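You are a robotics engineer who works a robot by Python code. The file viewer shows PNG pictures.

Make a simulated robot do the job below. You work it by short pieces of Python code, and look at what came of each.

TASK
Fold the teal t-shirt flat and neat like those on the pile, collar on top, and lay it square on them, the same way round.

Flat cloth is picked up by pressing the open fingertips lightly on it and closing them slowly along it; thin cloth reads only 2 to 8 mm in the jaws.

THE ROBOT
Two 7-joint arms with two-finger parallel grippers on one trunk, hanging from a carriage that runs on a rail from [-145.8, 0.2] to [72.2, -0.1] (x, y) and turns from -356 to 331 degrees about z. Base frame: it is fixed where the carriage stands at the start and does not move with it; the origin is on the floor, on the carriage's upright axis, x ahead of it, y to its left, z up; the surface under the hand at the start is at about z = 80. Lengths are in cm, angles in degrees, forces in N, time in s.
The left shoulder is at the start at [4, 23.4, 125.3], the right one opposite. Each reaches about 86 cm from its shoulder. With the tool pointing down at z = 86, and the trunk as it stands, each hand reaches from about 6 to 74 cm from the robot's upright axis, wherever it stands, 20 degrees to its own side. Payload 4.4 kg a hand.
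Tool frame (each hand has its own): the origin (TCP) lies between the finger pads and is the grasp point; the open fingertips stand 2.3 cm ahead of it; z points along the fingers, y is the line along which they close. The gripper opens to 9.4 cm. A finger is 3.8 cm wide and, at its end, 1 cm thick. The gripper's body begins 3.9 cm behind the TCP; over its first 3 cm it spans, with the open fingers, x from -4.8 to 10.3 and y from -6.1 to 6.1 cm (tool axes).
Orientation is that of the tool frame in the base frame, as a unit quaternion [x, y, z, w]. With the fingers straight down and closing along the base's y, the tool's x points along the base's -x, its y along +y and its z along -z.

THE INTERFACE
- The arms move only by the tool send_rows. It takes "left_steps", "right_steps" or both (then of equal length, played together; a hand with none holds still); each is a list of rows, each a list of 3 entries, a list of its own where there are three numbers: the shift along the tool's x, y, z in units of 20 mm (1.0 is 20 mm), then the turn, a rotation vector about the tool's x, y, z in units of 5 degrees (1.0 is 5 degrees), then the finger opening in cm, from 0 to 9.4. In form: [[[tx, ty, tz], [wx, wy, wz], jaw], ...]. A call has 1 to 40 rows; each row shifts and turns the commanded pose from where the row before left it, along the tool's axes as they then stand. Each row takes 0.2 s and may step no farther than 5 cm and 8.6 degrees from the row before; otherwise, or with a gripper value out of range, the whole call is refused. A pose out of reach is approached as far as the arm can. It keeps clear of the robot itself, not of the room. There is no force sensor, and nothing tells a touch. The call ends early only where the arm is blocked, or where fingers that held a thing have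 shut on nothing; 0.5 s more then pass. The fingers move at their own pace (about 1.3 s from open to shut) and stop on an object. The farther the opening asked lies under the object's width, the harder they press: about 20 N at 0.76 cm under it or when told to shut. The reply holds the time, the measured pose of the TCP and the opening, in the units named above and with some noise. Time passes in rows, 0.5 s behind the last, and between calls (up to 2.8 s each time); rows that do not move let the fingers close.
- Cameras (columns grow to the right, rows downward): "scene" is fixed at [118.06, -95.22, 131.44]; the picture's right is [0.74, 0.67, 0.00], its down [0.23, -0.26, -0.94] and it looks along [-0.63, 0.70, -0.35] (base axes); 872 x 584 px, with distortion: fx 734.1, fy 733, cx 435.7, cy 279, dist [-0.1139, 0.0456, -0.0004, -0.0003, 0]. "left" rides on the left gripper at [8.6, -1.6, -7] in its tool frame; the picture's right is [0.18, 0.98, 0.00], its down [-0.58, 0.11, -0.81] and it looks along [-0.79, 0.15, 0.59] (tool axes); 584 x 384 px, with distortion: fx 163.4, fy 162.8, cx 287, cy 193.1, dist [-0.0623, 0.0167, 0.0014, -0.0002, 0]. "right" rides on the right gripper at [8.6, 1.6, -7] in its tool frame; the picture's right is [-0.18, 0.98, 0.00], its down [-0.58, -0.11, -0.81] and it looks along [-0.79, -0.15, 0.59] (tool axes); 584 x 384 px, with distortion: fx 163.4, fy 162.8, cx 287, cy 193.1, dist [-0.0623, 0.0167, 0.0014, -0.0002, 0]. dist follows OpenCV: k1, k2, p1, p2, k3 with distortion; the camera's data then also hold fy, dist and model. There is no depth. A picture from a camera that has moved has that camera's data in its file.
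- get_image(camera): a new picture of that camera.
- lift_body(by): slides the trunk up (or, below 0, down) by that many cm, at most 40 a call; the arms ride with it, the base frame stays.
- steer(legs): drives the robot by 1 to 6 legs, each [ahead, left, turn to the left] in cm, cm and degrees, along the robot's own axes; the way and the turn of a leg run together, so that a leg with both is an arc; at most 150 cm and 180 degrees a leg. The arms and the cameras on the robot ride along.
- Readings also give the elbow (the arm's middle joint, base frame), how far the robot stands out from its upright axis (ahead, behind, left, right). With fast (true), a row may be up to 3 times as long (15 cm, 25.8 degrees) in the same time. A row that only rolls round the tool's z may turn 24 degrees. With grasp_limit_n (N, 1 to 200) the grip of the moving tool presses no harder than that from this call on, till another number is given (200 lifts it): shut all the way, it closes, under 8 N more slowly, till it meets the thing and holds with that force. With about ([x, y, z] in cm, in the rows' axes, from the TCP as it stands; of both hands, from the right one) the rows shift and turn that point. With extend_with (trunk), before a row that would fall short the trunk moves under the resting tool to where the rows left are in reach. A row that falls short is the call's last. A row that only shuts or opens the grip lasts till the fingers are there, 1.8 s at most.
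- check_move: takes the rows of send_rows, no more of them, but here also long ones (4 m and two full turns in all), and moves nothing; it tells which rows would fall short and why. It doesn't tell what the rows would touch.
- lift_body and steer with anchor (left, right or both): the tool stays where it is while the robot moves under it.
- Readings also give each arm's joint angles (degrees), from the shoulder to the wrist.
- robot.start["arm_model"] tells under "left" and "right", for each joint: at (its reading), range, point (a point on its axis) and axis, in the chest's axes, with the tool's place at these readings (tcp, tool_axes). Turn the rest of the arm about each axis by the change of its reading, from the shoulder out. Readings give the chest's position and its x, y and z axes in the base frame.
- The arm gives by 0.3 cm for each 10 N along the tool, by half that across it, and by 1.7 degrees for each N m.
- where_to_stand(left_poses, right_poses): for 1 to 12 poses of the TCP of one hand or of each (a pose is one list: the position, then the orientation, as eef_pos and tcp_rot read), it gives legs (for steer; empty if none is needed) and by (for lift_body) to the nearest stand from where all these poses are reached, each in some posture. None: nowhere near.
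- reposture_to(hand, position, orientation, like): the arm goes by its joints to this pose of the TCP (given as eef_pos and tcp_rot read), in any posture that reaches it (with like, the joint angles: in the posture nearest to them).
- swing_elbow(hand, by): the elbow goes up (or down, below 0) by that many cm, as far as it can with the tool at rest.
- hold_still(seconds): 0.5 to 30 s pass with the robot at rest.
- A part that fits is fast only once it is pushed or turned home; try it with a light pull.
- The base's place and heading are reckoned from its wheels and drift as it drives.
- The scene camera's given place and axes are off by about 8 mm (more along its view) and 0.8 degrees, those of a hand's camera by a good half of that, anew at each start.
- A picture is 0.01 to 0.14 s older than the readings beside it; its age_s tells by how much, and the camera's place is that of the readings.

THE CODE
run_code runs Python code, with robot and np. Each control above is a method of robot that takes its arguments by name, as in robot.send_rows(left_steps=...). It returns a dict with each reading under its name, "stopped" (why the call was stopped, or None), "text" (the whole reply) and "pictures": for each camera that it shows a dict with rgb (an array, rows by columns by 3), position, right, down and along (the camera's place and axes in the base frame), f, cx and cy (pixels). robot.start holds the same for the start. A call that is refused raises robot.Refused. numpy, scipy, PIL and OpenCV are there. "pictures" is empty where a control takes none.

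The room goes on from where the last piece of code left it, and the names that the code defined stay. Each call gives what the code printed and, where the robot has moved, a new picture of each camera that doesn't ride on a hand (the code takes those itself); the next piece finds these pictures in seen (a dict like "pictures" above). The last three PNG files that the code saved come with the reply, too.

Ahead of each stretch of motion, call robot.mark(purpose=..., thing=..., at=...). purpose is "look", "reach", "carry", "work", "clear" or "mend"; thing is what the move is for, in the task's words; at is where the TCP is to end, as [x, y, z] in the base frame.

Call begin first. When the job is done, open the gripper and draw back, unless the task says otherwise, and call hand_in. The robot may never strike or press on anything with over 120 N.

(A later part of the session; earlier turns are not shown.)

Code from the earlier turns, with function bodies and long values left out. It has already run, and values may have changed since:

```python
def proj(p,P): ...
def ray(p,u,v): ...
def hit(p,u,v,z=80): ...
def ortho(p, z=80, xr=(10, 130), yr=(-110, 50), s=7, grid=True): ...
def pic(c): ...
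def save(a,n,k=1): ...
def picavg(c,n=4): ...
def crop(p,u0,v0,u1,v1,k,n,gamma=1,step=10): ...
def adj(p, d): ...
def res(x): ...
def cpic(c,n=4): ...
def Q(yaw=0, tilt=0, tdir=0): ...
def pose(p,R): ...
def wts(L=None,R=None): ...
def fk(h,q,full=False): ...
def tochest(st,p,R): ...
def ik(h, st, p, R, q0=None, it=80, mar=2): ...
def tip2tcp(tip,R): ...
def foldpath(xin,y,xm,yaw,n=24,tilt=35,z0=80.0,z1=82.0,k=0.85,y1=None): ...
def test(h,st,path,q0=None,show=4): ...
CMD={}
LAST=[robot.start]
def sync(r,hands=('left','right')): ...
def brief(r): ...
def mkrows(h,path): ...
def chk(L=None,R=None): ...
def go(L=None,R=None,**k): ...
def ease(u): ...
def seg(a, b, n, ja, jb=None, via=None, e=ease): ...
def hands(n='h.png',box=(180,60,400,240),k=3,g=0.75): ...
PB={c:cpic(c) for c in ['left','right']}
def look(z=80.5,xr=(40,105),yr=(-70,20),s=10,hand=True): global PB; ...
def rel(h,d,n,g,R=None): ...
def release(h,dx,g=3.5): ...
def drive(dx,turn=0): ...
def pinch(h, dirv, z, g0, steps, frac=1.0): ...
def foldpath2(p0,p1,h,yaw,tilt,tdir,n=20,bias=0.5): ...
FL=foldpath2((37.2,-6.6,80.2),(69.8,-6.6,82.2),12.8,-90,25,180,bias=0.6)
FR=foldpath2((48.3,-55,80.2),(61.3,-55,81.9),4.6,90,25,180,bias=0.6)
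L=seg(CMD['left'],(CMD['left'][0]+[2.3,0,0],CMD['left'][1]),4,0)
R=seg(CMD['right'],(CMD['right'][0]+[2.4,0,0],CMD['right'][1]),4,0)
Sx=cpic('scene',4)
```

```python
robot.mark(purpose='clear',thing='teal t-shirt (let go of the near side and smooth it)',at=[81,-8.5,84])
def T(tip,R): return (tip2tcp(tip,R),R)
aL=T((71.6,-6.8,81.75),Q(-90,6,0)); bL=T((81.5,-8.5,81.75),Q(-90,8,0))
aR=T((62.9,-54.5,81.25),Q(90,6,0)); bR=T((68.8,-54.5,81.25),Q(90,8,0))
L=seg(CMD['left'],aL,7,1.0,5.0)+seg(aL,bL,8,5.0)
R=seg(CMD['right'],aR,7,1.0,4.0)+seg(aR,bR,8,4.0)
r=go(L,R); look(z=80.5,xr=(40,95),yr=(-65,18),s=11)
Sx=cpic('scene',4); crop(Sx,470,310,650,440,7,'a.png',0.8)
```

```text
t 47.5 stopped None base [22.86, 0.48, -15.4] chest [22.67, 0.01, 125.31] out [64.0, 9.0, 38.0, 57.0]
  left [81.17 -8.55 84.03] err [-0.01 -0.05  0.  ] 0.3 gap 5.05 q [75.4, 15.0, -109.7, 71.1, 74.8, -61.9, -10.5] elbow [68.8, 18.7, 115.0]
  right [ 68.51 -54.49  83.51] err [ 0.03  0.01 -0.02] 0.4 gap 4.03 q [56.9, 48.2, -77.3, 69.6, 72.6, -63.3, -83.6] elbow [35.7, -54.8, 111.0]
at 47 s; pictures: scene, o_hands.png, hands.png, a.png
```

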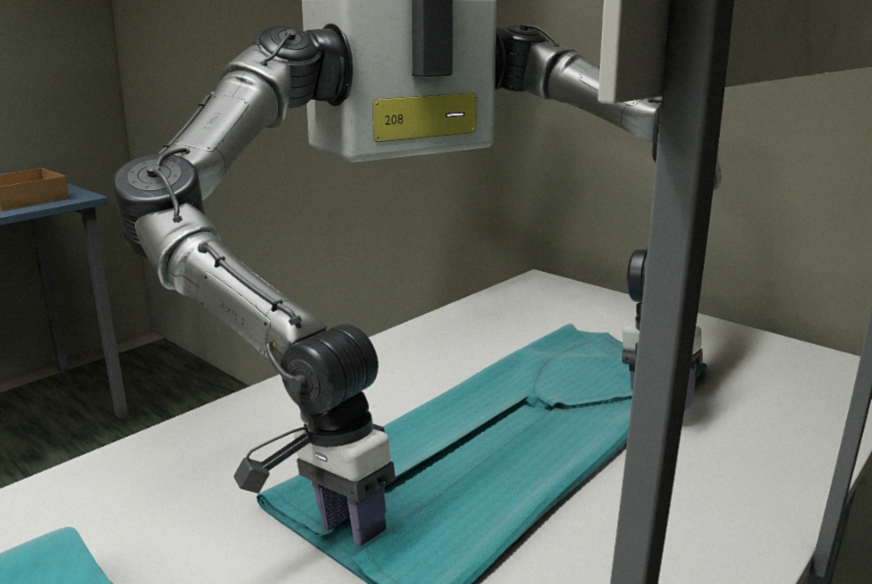

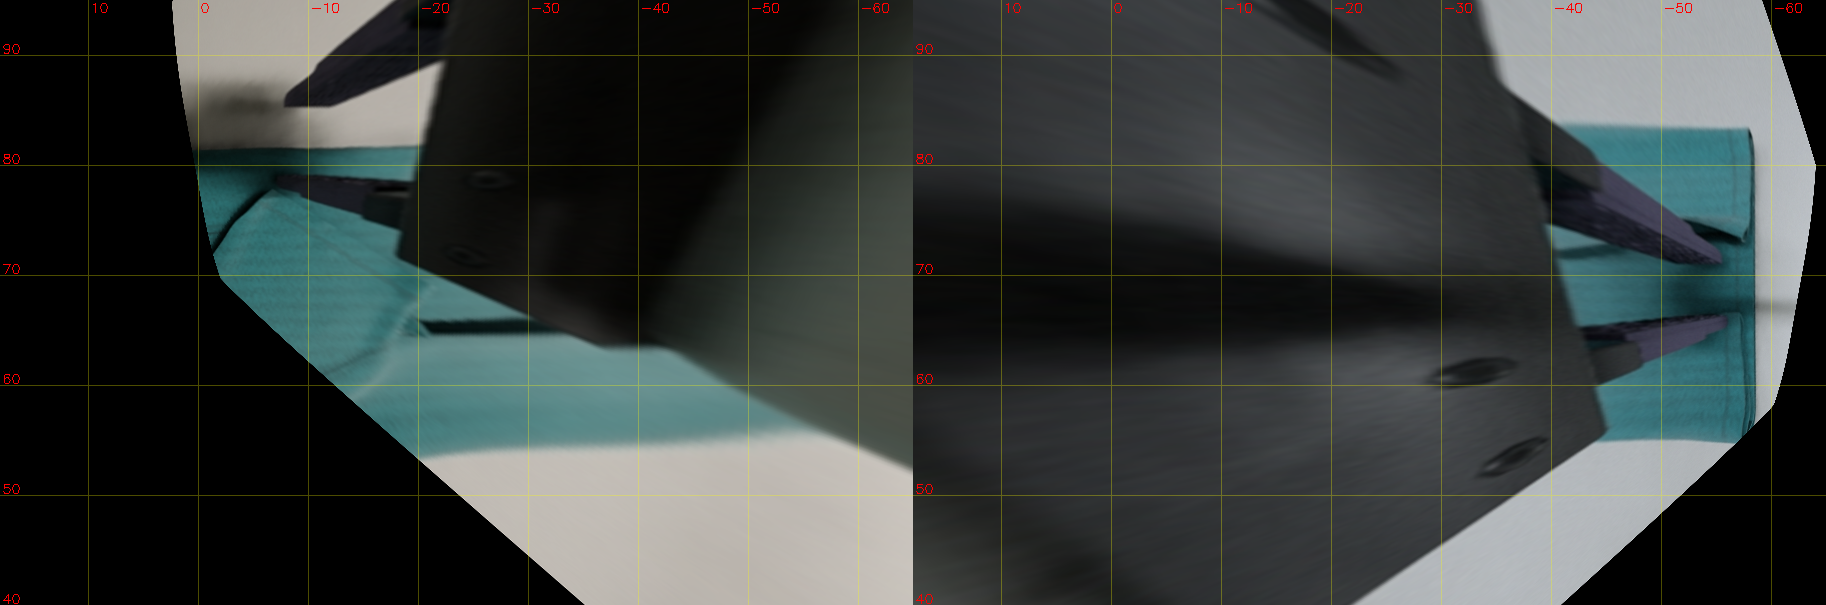

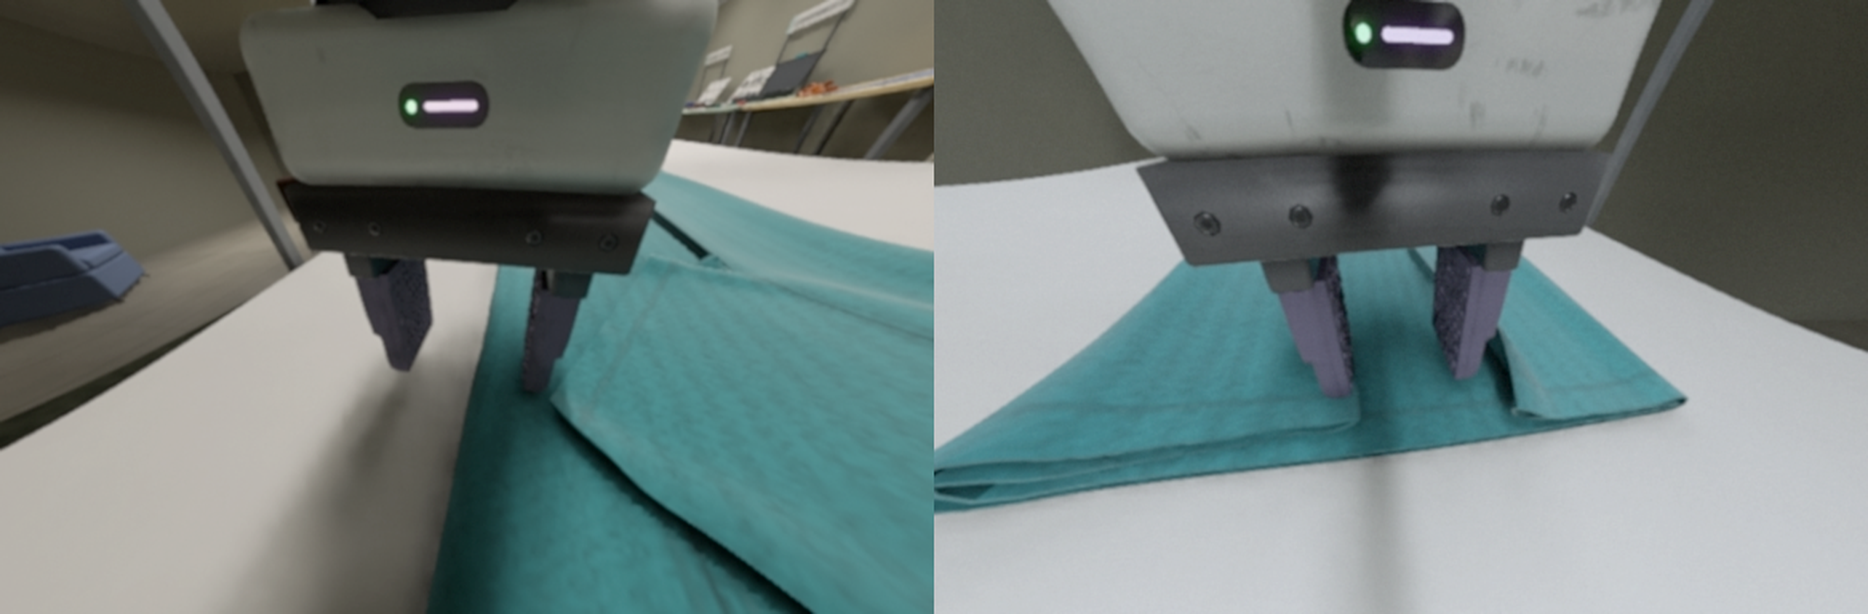

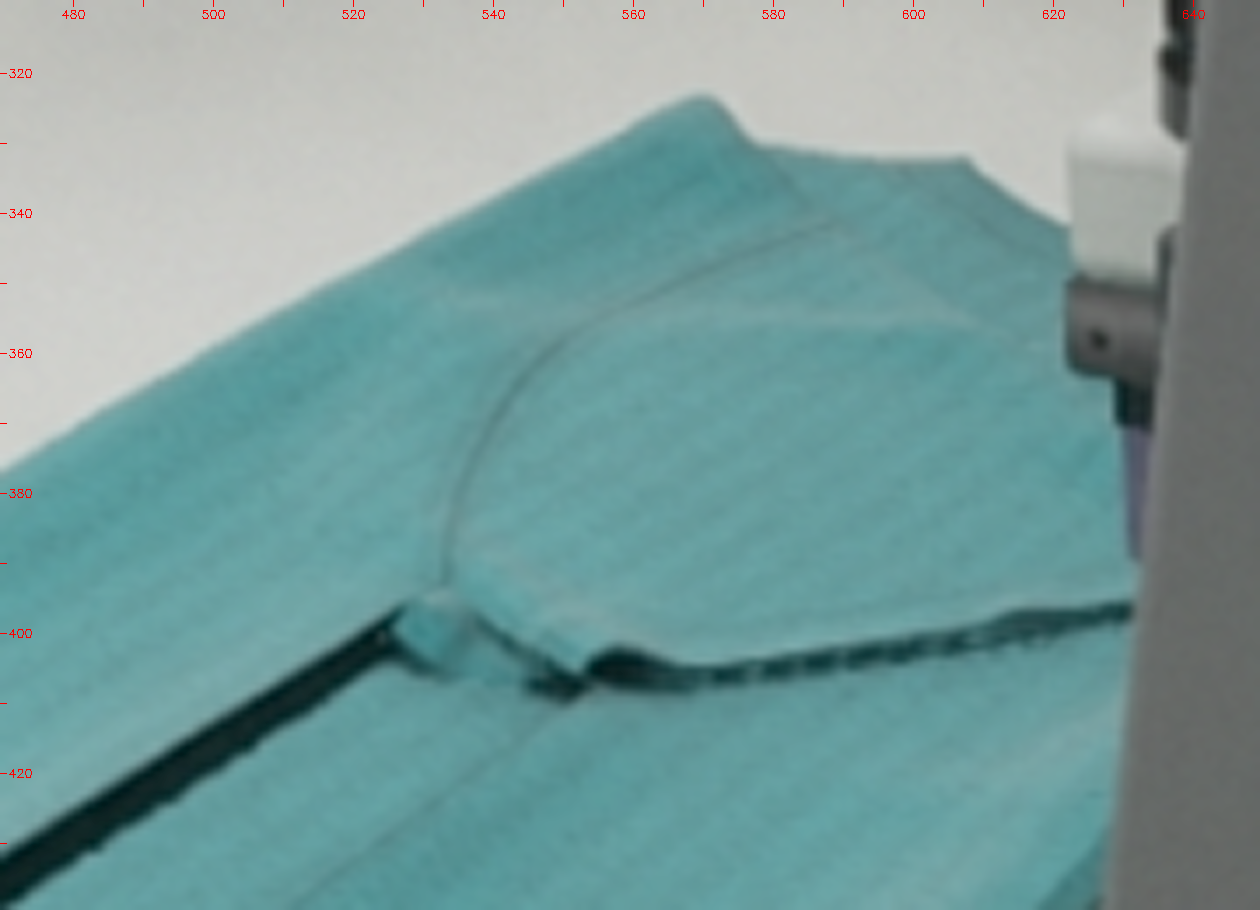

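```python
def hempath(x,yaw,n=12):
    out=[]
    for y,z,t in [(-55,80.2,0),(-56,95,0),(-54,108,0),(-44,108,5),(-30,97,15),(-18,86,22),(-12,82.5,25),(-6,82,0),(-12,81,0),(-20,92,0),(-32,106,0),(-40,114,0)]:
        out.append(T((x,y,z),Q(yaw,t,-90)))
    return out
for st in [(42,-62,120),(45,-65,125.3),(40,-68,125.3)]:
    print(st)
    test('left',st,hempath(80,-180),q0=[75.4, 15.0, -109.7, 71.1, 74.8, -61.9, -10.5],show=1)
    test('right',st,hempath(57.5,0),q0=[56.9, 48.2, -77.3, 69.6, 72.6, -63.3, -40],show=1)
```

```text
(42, -62, 120)
   left 0 [ 80.  -55.   82.5] [  76.    5. -104.   41.   92.  -69.  -81.] 0.01 [ 82. -24. 110.]
   left 1 [ 80.  -56.   97.3] [  89.   10. -101.   52.   96.  -80.  -76.] 0.01 [ 85. -24. 119.]
   left 2 [ 80.  -54.  110.3] [100.  14. -98.  60. 101. -90. -72.] 0.0 [ 87. -22. 126.]
   left 3 [ 80.  -43.8 110.3] [102.  32. -98.  94.  98. -84. -57.] 0.0 [ 95. -13. 127.]
   left 4 [ 80.  -29.4  99.2] [  95.   53. -105.  128.   73.  -69.  -40.] 0.0 [101.  -1. 121.]
   left 5 [ 80.  -17.1  88.1] [  78.   69. -116.  141.   37.  -58.  -31.] 0.0 [102.  10. 115.]
   left 6 [ 80.  -11.   84.6] [  72.   77. -125.  142.   18.  -50.  -27.] 0.67 [101.  15. 115.]
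   left 7 [80.  -6.  84.3] [  83.   73. -133.  142.   48.  -64.  -38.] 0.68 [102.  12. 116.]
   left 8 [ 80.  -12.   83.3] [  84.   63. -130.  136.   52.  -63.  -34.] 0.01 [102.   6. 116.]
   left 9 [ 80.  -20.   94.3] [  99.   57. -121.  135.   77.  -70.  -39.] 0.01 [102.   2. 122.]
   left 10 [ 80.  -32.  108.3] [ 112.   44. -109.  116.  102.  -80.  -50.] 0.0 [ 98.  -6. 130.]
   left 11 [ 80.  -40.  116.3] [ 115.   33. -105.   96.  110.  -87.  -58.] 0.0 [ 95. -11. 133.]
   right 0 [ 57.5 -55.   82.5] [ 62.  26. -81.  82.  66. -83.  -7.] 0.01 [ 26. -49. 104.]
   right 1 [ 57.5 -56.   97.3] [ 73.  29. -76.  90.  75. -96.  -4.] 0.0 [ 25. -51. 111.]
   right 2 [ 57.5 -54.  110.3] [  83.   28.  -70.   93.   85. -107.    2.] 0.0 [ 26. -52. 117.]
   right 3 [ 57.5 -43.8 110.3] [  83.   25.  -71.  112.   85. -109.   22.] 0.0 [ 28. -52. 117.]
   right 4 [ 57.5 -29.4  99.2] [  75.   13.  -87.  129.   68. -111.   50.] 0.0 [ 35. -49. 110.]
   right 5 [ 57.5 -17.1  88.1] [  65.   -5. -108.  125.   53. -113.   69.] 0.01 [ 44. -41. 104.]
   right 6 [ 57.5 -11.   84.6] [  61.  -15. -117.  118.   52. -113.   78.] 0.0 [ 49. -36. 102.]
   right 7 [57.5 -6.  84.3] [  55.  -10. -110.  121.   54.  -97.   72.] 0.0 [ 45. -36.  98.]
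   right 8 [ 57.5 -12.   83.3] [  59.   -1. -109.  121.   55.  -93.   65.] 0.0 [ 41. -40. 100.]
   right 9 [ 57.5 -20.   94.3] [ 71.   7. -94. 129.  71. -97.  60.] 0.0 [ 39. -46. 108.]
   right 10 [ 57.5 -32.  108.3] [  85.   19.  -77.  124.   92. -102.   42.] 0.01 [ 32. -51. 118.]
   right 11 [ 57.5 -40.  116.3] [  92.   24.  -71.  112.   99. -107.   28.] 0.0 [ 29. -52. 122.]
(45, -65, 125.3)
   left 0 [ 80.  -55.   82.5] [  71.    5. -105.   40.   91.  -65.  -78.] 0.01 [ 83. -26. 113.]
   left 1 [ 80.  -56.   97.3] [  85.   12. -103.   57.   94.  -76.  -70.] 0.01 [ 88. -25. 121.]
   left 2 [ 80.  -54.  110.3] [  96.   18. -100.   68.   98.  -85.  -65.] 0.0 [ 91. -23. 129.]
   left 3 [ 80.  -43.8 110.3] [  99.   34. -101.   99.   93.  -79.  -50.] 0.01 [ 98. -15. 130.]
   left 4 [ 80.  -29.4  99.2] [  90.   52. -110.  130.   63.  -66.  -30.] 0.0 [104.  -5. 124.]
   left 5 [ 80.  -17.1  88.1] [  70.   65. -121.  139.   22.  -59.  -18.] 0.0 [105.   5. 118.]
   left 6 [ 80.  -11.   84.6] [  60.   70. -124.  139.    2.  -55.  -13.] 0.0 [104.  10. 116.]
   left 7 [80.  -6.  84.3] [  67.   68. -129.  140.   33.  -64.  -25.] 0.01 [105.   8. 117.]
   left 8 [ 80.  -12.   83.3] [  70.   60. -126.  133.   42.  -63.  -26.] 0.01 [104.   2. 116.]
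   left 9 [ 80.  -20.   94.3] [  86.   56. -118.  136.   66.  -71.  -31.] 0.0 [104.  -2. 122.]
   left 10 [ 80.  -32.  108.3] [ 102.   46. -106.  121.   93.  -79.  -41.] 0.0 [102.  -9. 130.]
   left 11 [ 80.  -40.  116.3] [ 107.   36. -101.  104.  103.  -86.  -50.] 0.0 [ 99. -13. 134.]
   right 0 [ 57.5 -55.   82.5] [ 59.  24. -83.  77.  63. -77. -11.] 0.01 [ 27. -46. 107.]
   right 1 [ 57.5 -56.   97.3] [ 69.  28. -78.  89.  72. -91.  -7.] 0.0 [ 25. -49. 114.]
   right 2 [ 57.5 -54.  110.3] [  79.   29.  -72.   96.   81. -103.   -0.] 0.0 [ 26. -51. 120.]
   right 3 [ 57.5 -43.8 110.3] [  78.   27.  -74.  115.   80. -106.   19.] 0.0 [ 27. -51. 119.]
   right 4 [ 57.5 -29.4  99.2] [  68.   15.  -91.  130.   59. -109.   46.] 0.0 [ 34. -47. 111.]
   right 5 [ 57.5 -17.1  88.1] [  56.   -1. -112.  123.   40. -113.   62.] 0.01 [ 41. -40. 103.]
   right 6 [ 57.5 -11.   84.6] [  53.  -11. -122.  117.   40. -113.   72.] 0.01 [ 46. -35. 102.]
   right 7 [57.5 -6.  84.3] [  48.   -5. -115.  119.   45.  -96.   66.] 0.0 [ 42. -35. 100.]
   right 8 [ 57.5 -12.   83.3] [  52.    2. -113.  119.   46.  -90.   60.] 0.0 [ 39. -39. 101.]
   right 9 [ 57.5 -20.   94.3] [  65.    9. -100.  129.   62.  -95.   56.] 0.0 [ 37. -45. 109.]
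   right 10 [ 57.5 -32.  108.3] [ 81.  21. -82. 127.  86. -99.  40.] 0.01 [ 31. -50. 120.]
   right 11 [ 57.5 -40.  116.3] [  88.   26.  -76.  117.   95. -103.   26.] 0.0 [ 28. -51. 125.]
(40, -68, 125.3)
   left 0 [ 80.  -55.   82.5] [  72.   12. -105.   41.   92.  -64.  -82.] 0.01 [ 81. -26. 113.]
   left 1 [ 80.  -56.   97.3] [  85.   19. -103.   58.   94.  -75.  -74.] 0.01 [ 86. -25. 122.]
   left 2 [ 80.  -54.  110.3] [  97.   25. -101.   69.   99.  -85.  -69.] 0.0 [ 88. -23. 129.]
   left 3 [ 80.  -43.8 110.3] [ 100.   42. -102.   99.   93.  -79.  -56.] 0.0 [ 95. -14. 130.]
   left 4 [ 80.  -29.4  99.2] [  90.   63. -111.  129.   65.  -64.  -40.] 0.0 [100.  -1. 124.]
   left 5 [ 80.  -17.1  88.1] [  71.   75. -120.  136.   26.  -51.  -27.] 0.0 [100.   8. 120.]
   left 6 [ 80.  -11.   84.6] [  61.   80. -124.  136.    5.  -45.  -18.] 0.0 [100.  12. 119.]
   left 7 [80.  -6.  84.3] [  68.   79. -127.  137.   37.  -58.  -36.] 0.0 [100.  11. 120.]
   left 8 [ 80.  -12.   83.3] [  70.   70. -124.  131.   45.  -58.  -36.] 0.01 [100.   5. 119.]
   left 9 [ 80.  -20.   94.3] [  86.   68. -116.  134.   67.  -70.  -42.] 0.0 [101.   2. 123.]
   left 10 [ 80.  -32.  108.3] [ 101.   55. -105.  120.   93.  -82.  -49.] 0.0 [ 99.  -6. 129.]
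   left 11 [ 80.  -40.  116.3] [ 107.   45. -101.  103.  102.  -88.  -55.] 0.0 [ 96. -12. 133.]
   right 0 [ 57.5 -55.   82.5] [ 60.  12. -84.  64.  64. -77. -14.] 0.0 [ 28. -44. 107.]
   right 1 [ 57.5 -56.   97.3] [ 71.  16. -79.  77.  71. -91.  -9.] 0.0 [ 26. -48. 114.]
   right 2 [ 57.5 -54.  110.3] [  80.   17.  -73.   85.   79. -103.   -3.] 0.0 [ 26. -49. 120.]
   right 3 [ 57.5 -43.8 110.3] [  78.   16.  -75.  104.   77. -106.   16.] 0.0 [ 26. -49. 119.]
   right 4 [ 57.5 -29.4  99.2] [  69.    6.  -91.  119.   59. -107.   41.] 0.02 [ 32. -45. 112.]
   right 5 [ 57.5 -17.1  88.1] [  57.   -8. -110.  114.   42. -110.   56.] 0.0 [ 38. -38. 104.]
   right 6 [ 57.5 -11.   84.6] [  50.  -15. -117.  108.   38. -112.   62.] 0.01 [ 41. -32. 102.]
   right 7 [57.5 -6.  84.3] [  44.  -10. -109.  110.   45.  -97.   57.] 0.0 [ 38. -32.  99.]
   right 8 [ 57.5 -12.   83.3] [  48.   -4. -107.  109.   47.  -93.   50.] 0.0 [ 35. -36. 100.]
   right 9 [ 57.5 -20.   94.3] [  60.    2.  -94.  119.   61. -100.   47.] 0.0 [ 33. -42. 106.]
   right 10 [ 57.5 -32.  108.3] [  74.   10.  -76.  116.   80. -107.   35.] 0.0 [ 30. -47. 116.]
   right 11 [ 57.5 -40.  116.3] [  82.   13.  -69.  106.   87. -111.   23.] 0.0 [ 28. -49. 121.]
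at 47 s; pictures: none, as the robot has not moved
```

```python
robot.mark(purpose='reach',thing='teal t-shirt (the two hem corners)',at=[57.5,-55,82.5])
L=seg(CMD['left'],((87.5,-5.5,90),Q(-129.5)),15,5.0,4.6,via=[(82,-8,90)])
R=seg(CMD['right'],((57.6,-54.6,90),Q(0)),15,4.0,4.6,via=[(68.5,-54.5,92)])
r=go(L,R)
h0=LAST[0]['robot x, y, heading'][2]; th=-66-h0; a=np.radians(-h0-th/2); k=18.3/np.sinc(np.radians(th/2)/np.pi)
r=robot.steer(legs=[[k*np.cos(a),k*np.sin(a),th]],anchor='right'); print(r['text']); sync(r); brief(r)
look(z=80.5,xr=(40,95),yr=(-68,18),s=11)
```

```text
t 51.0 stopped None base [22.86, 0.48, -15.4] chest [22.68, -0.01, 125.37] out [70.0, 9.0, 39.0, 64.0]
  left [87.51 -5.57 90.01] err [ 0.01 -0.07  0.01] 0.3 gap 4.56 q [78.7, 16.4, -103.8, 59.4, 88.8, -69.9, -69.7] elbow [69.4, 19.3, 117.4]
  right [ 57.6  -54.61  90.03] err [ 0.   -0.01  0.03] 0.3 gap 4.6 q [51.4, 64.7, -69.4, 94.9, 72.6, -76.7, 13.8] elbow [26.3, -59.2, 114.59]
t: 58.4
left_eef_pos: [78.41, -53.29, 89.97]
left_tcp_rot: [1.0, 0.003, 0.002, 0.002]
left_finger_gap: 4.56
left_joint angles: [79.3, 16.2, -105.2, 59.3, 89.9, -69.1, -69.7]
left_elbow: [85.7, -23.6, 117.7]
right_eef_pos: [58.16, -54.35, 90.01]
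right_tcp_rot: [-0.005, 1.0, 0.0, 0.0]
right_finger_gap: 4.6
right_joint angles: [63.4, 19.1, -79.2, 78.4, 65.1, -86.4, -8.4]
right_elbow: [26.4, -47.2, 109.6]
trunk travel left (down, up): [-39.1, 37.9]
robot x, y, heading: [40.98, 0.12, -65.6]
stands out: [70.0, 9.0, 39.0, 40.0]
chest position: [40.95, -0.05, 125.35]
chest axes: [[0.4159, -0.9094, -0.0002], [0.9094, 0.4159, 0.0002], [-0.0001, -0.0002, 1.0]]
t 58.4 stopped None base [40.98, 0.12, -65.6] chest [40.95, -0.05, 125.35] out [70.0, 9.0, 39.0, 40.0]
  left [ 78.41 -53.29  89.97] err [0. 0. 0.] 0.0 gap 4.56 q [79.3, 16.2, -105.2, 59.3, 89.9, -69.1, -69.7] elbow [85.7, -23.6, 117.7]
  right [ 58.16 -54.35  90.01] err [0. 0. 0.] 0.0 gap 4.6 q [63.4, 19.1, -79.2, 78.4, 65.1, -86.4, -8.4] elbow [26.4, -47.2, 109.6]
at 58 s; pictures: scene, o_scene.png, o_hands.png, hands.png
```

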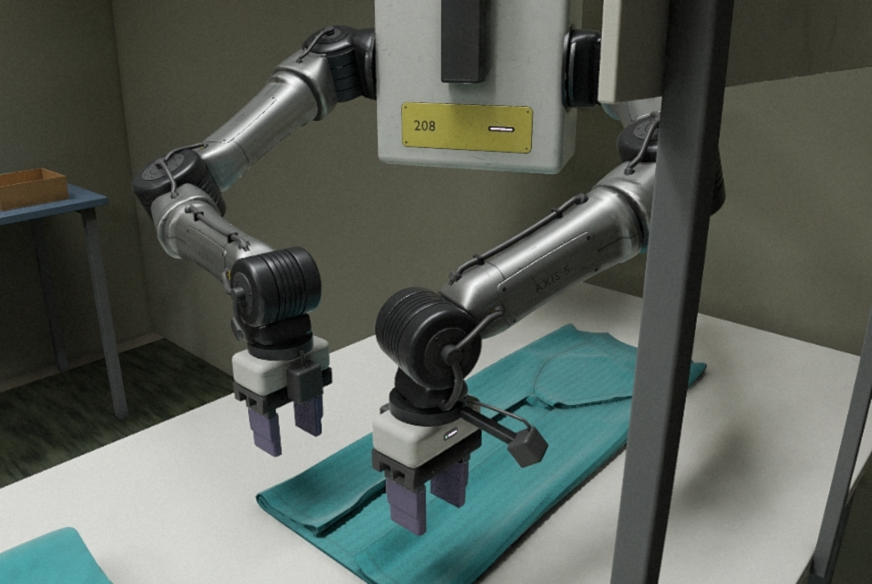

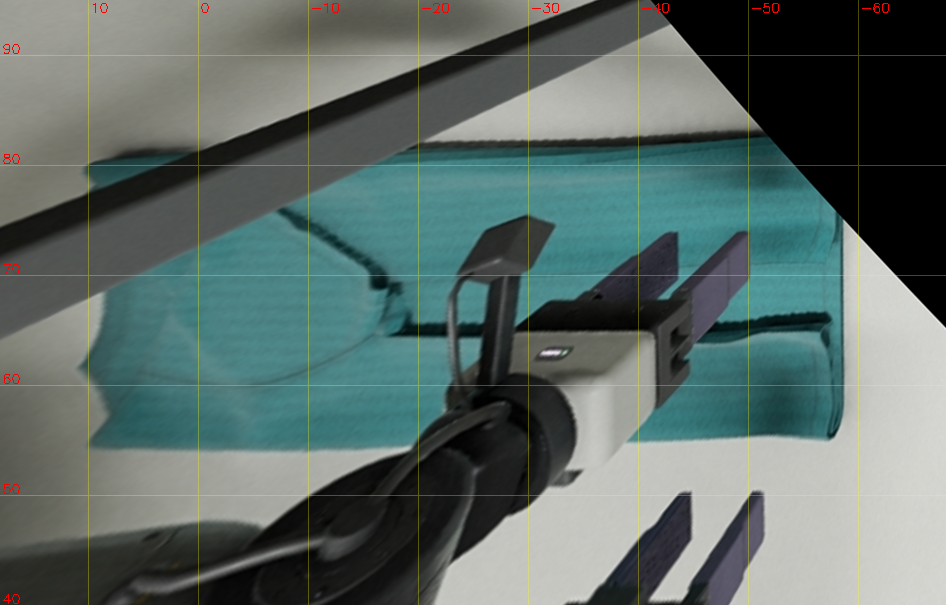

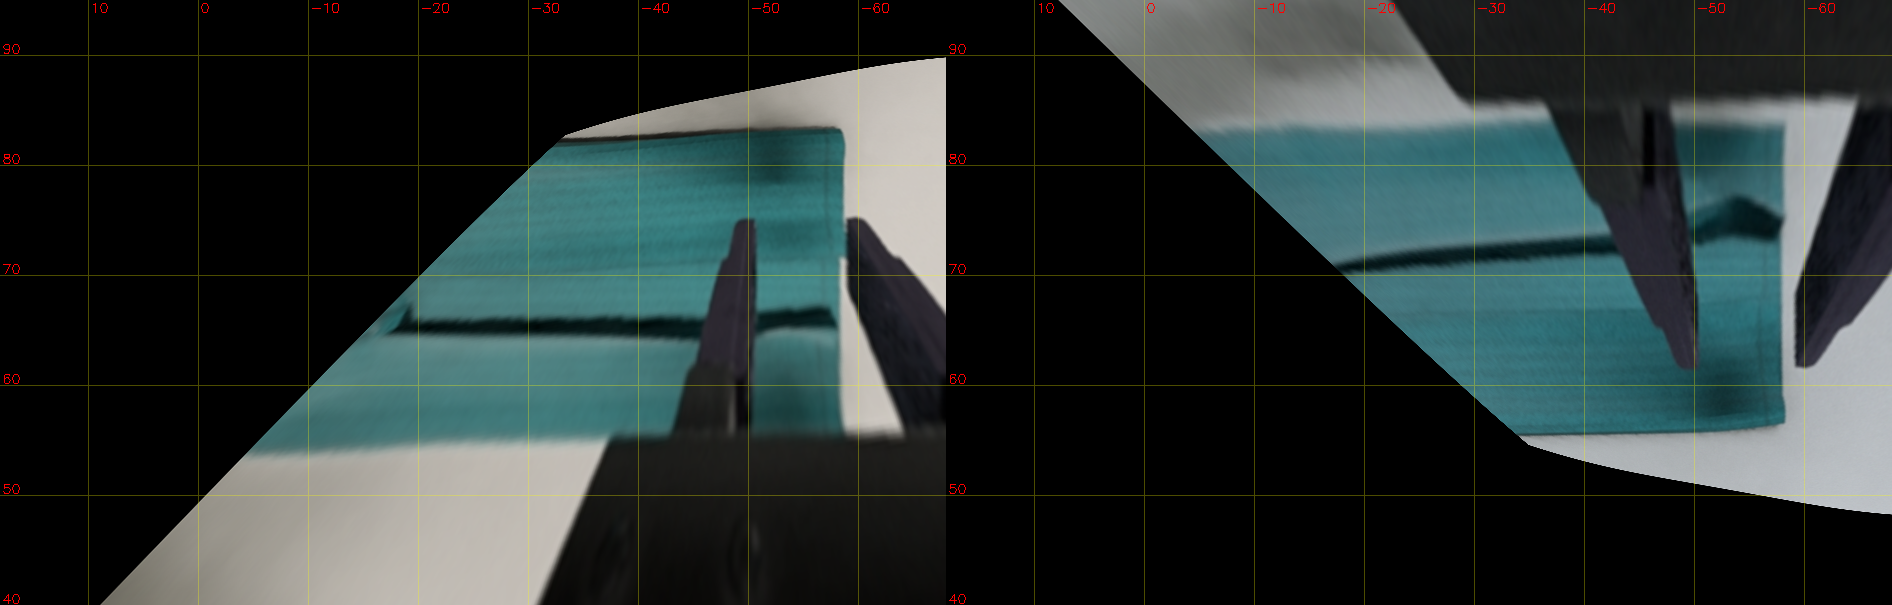

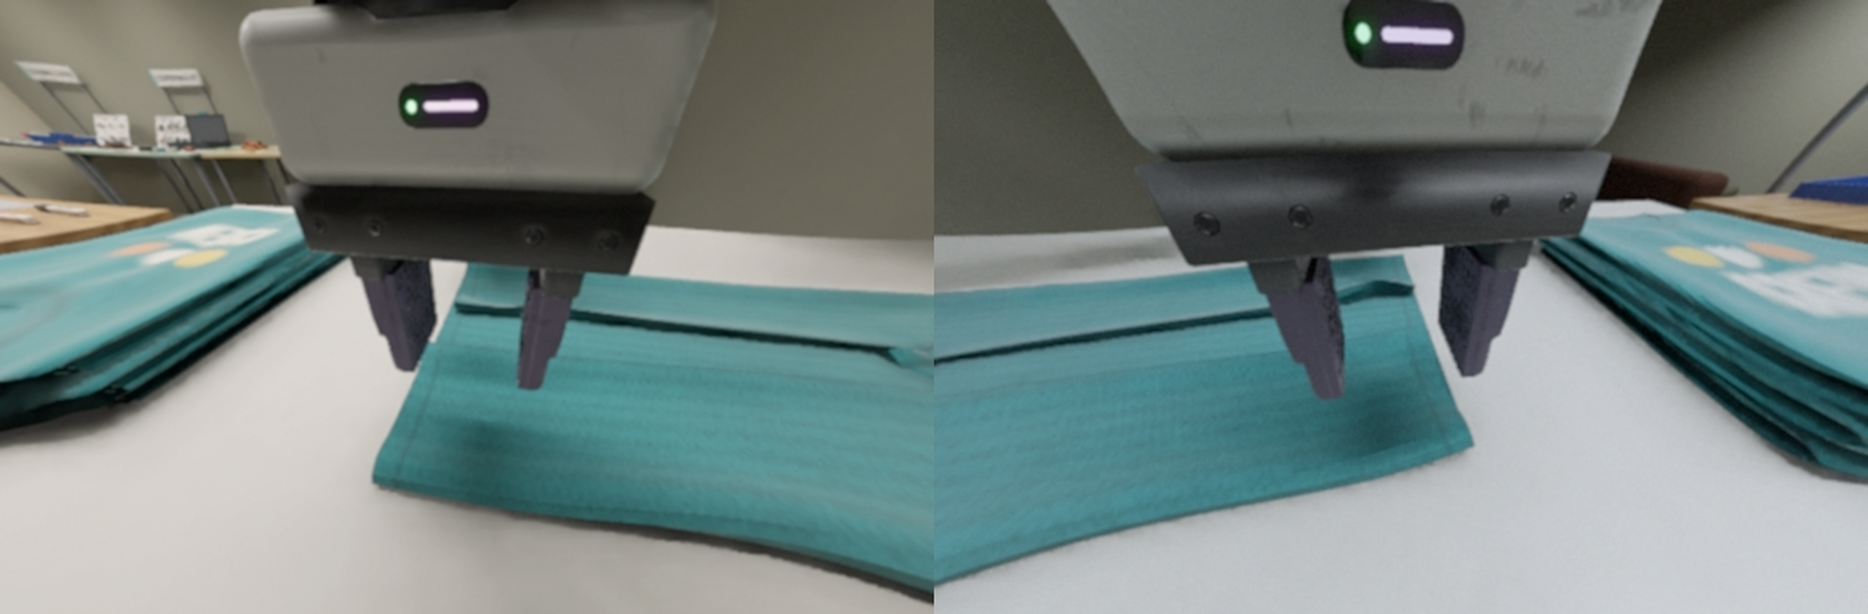

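```python
PILEV=dict(PB)
L=seg(CMD['left'],((80.4,-55.2,82.4),Q(180)),7,4.6,via=[(80.4,-55.2,87)])
R=seg(CMD['right'],((58.8,-54.8,82.4),Q(0)),7,4.6,via=[(58.8,-54.8,87)])
r=go(L,R)
hands('h0.png')
st=[4.2,3.8,3.4,3.0,2.6,2.2,1.8,1.4,0.8,0,0,0,0]
r=go(pinch('left',(0,1,0),82.4,4.6,st),pinch('right',(0,1,0),82.4,4.6,st))
hands()
```

```text
t 60.1 stopped None base [40.98, 0.12, -65.6] chest [40.98, -0.14, 125.39] out [72.0, 9.0, 32.0, 38.0]
  left [ 80.42 -55.39  82.77] err [ 0.02 -0.19  0.37] 0.3 gap 4.52 q [70.4, 6.7, -102.1, 34.2, 90.5, -65.8, -85.3] elbow [79.8, -25.4, 112.2]
  right [ 58.9  -54.99  82.75] err [ 0.1  -0.19  0.35] 0.3 gap 4.6 q [58.5, 14.8, -80.5, 67.0, 61.5, -79.1, -13.1] elbow [28.6, -45.1, 106.5]
t 63.4 stopped None base [40.98, 0.12, -65.6] chest [40.99, -0.21, 125.36] out [70.0, 9.0, 36.0, 38.0]
  left [ 80.43 -53.52  82.82] err [ 0.03 -0.37  0.42] 0.3 gap 0.84 q [72.0, 12.1, -105.3, 45.6, 90.2, -64.0, -78.7] elbow [83.0, -23.9, 113.1]
  right [ 58.9  -53.11  82.82] err [ 0.1  -0.36  0.42] 0.6 gap 0.91 q [57.7, 15.6, -81.0, 71.7, 60.1, -80.1, -9.5] elbow [27.9, -45.0, 106.0]
at 63 s; pictures: scene, h0.png, h.png
```

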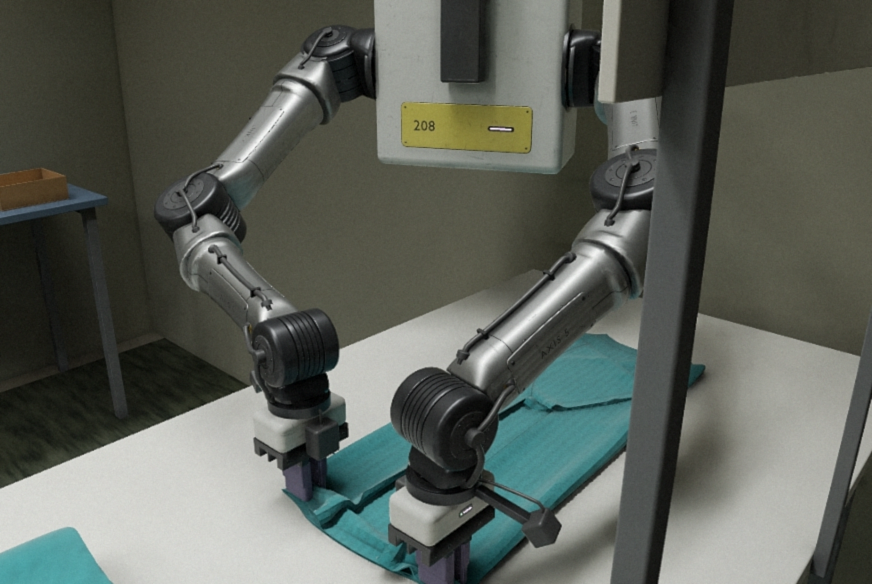

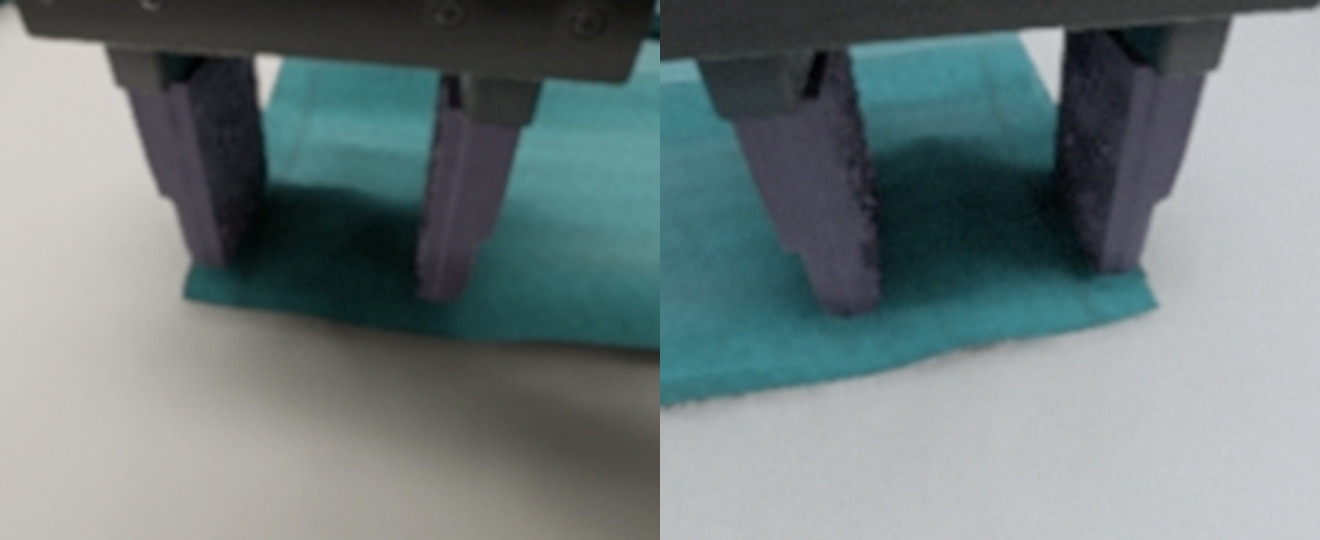

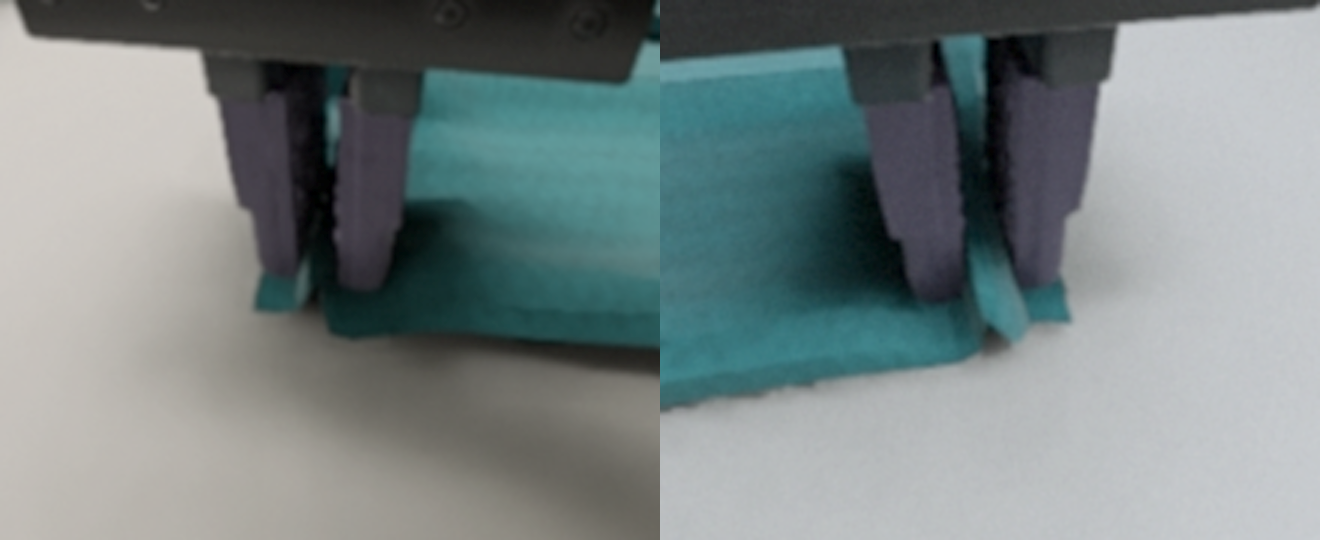

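```python
robot.mark(purpose='work',thing='teal t-shirt (fold the hem up to the shoulders)',at=[79.5,-11,84.8])
def bez(h,ctrl,end,n,j=0,j1=None): return seg(CMD[h],end,n,j,j1,via=ctrl)
L=bez('left',[(80.3,-53,96),(80.1,-56,111)],((79.9,-44,110),Q(180,4,-90)),16)
R=bez('right',[(58.7,-52.6,96),(58.4,-55.6,111)],((58.1,-43.6,110),Q(0,4,-90)),16)
chk(L,R)
r=go(L,R); look(z=80.5,xr=(40,95),yr=(-68,18),s=11)
```

```text
every row is in reach
t 67.1 stopped None base [40.98, 0.12, -65.6] chest [40.93, -0.08, 125.2] out [61.0, 9.0, 51.0, 40.0]
  left [ 79.86 -44.02 110.02] err [-0.04 -0.02  0.02] 0.3 gap 0.76 q [98.5, 36.9, -100.6, 96.3, 94.0, -80.8, -55.9] elbow [95.3, -14.3, 129.3]
  right [ 58.08 -43.56 109.98] err [-0.02  0.04 -0.02] 0.4 gap 0.87 q [84.6, 21.0, -82.0, 107.0, 83.1, -98.7, 19.1] elbow [26.7, -50.5, 122.2]
at 68 s; pictures: scene, o_scene.png, o_hands.png, hands.png
```

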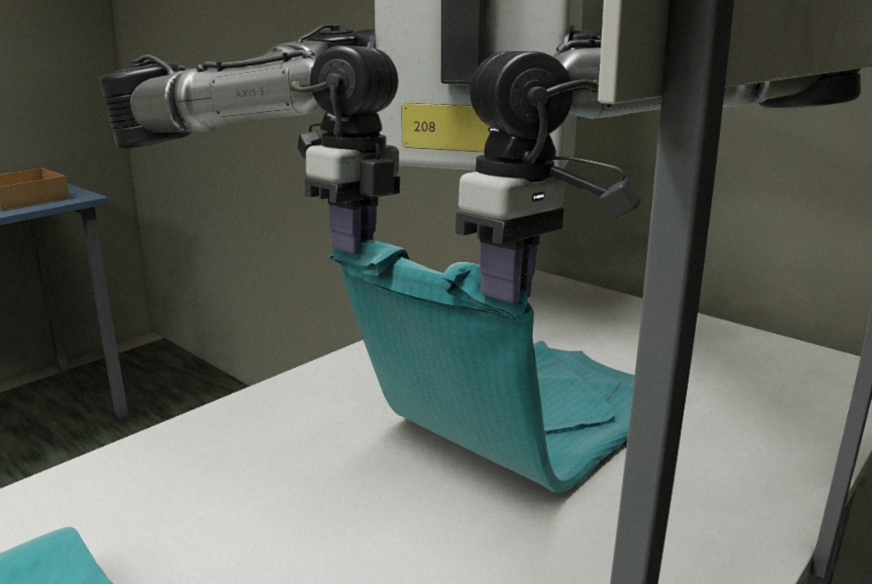

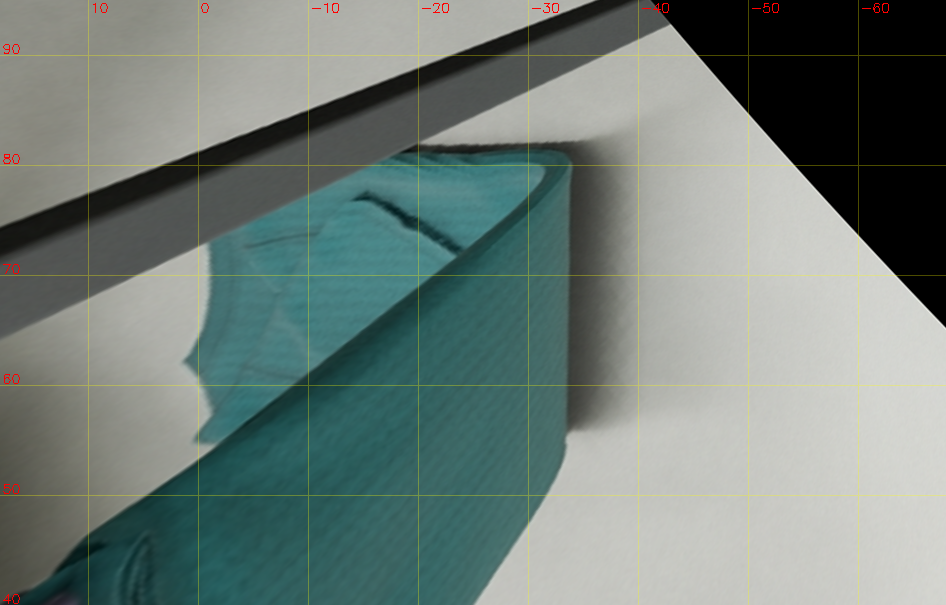

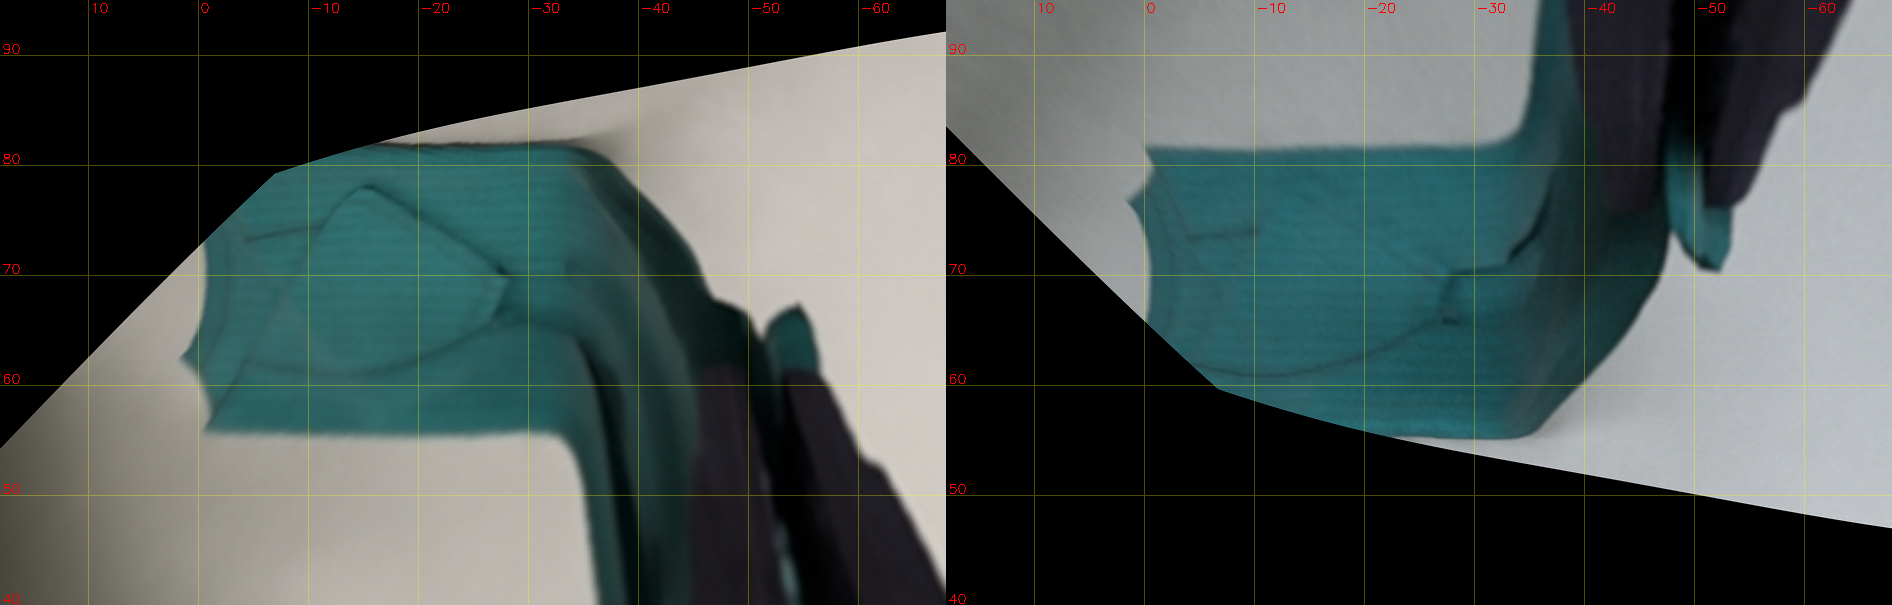

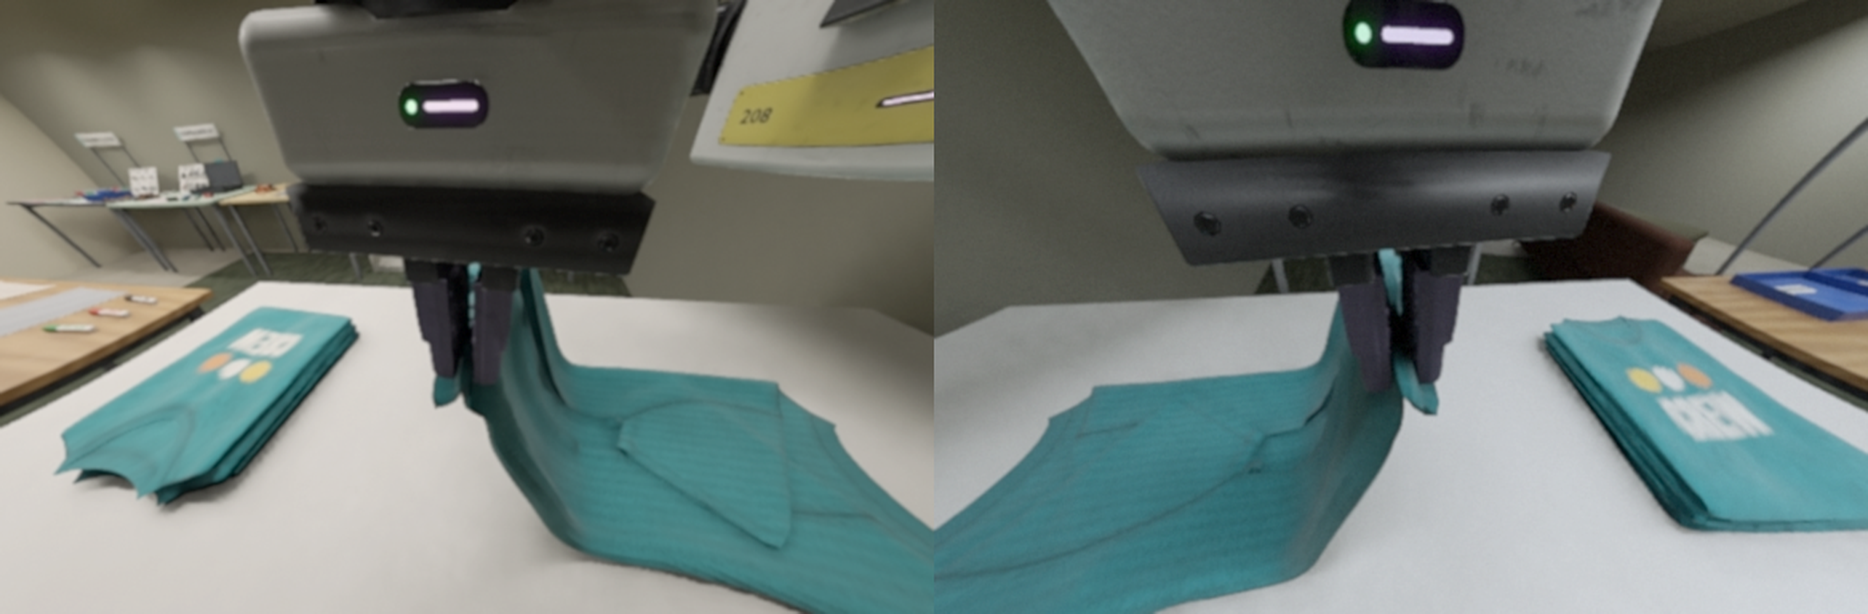

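```python
PV={c:cpic(c,10) for c in ['left','right']}
save(np.hstack([ortho(PV[c],z=85,xr=(42,95),yr=(-115,-68),s=16) for c in PV]),'a.png')
save(np.hstack([ortho(PV[c],z=81,xr=(48,90),yr=(-25,10),s=18) for c in PV]),'b.png')
a=PV['left']['rgb'][50:210,340:570][::-1,::-1]; save((255*(a/255.)**0.75).astype(np.uint8),'c.png',6)
```

```text
at 68 s; pictures: a.png, b.png, c.png
```

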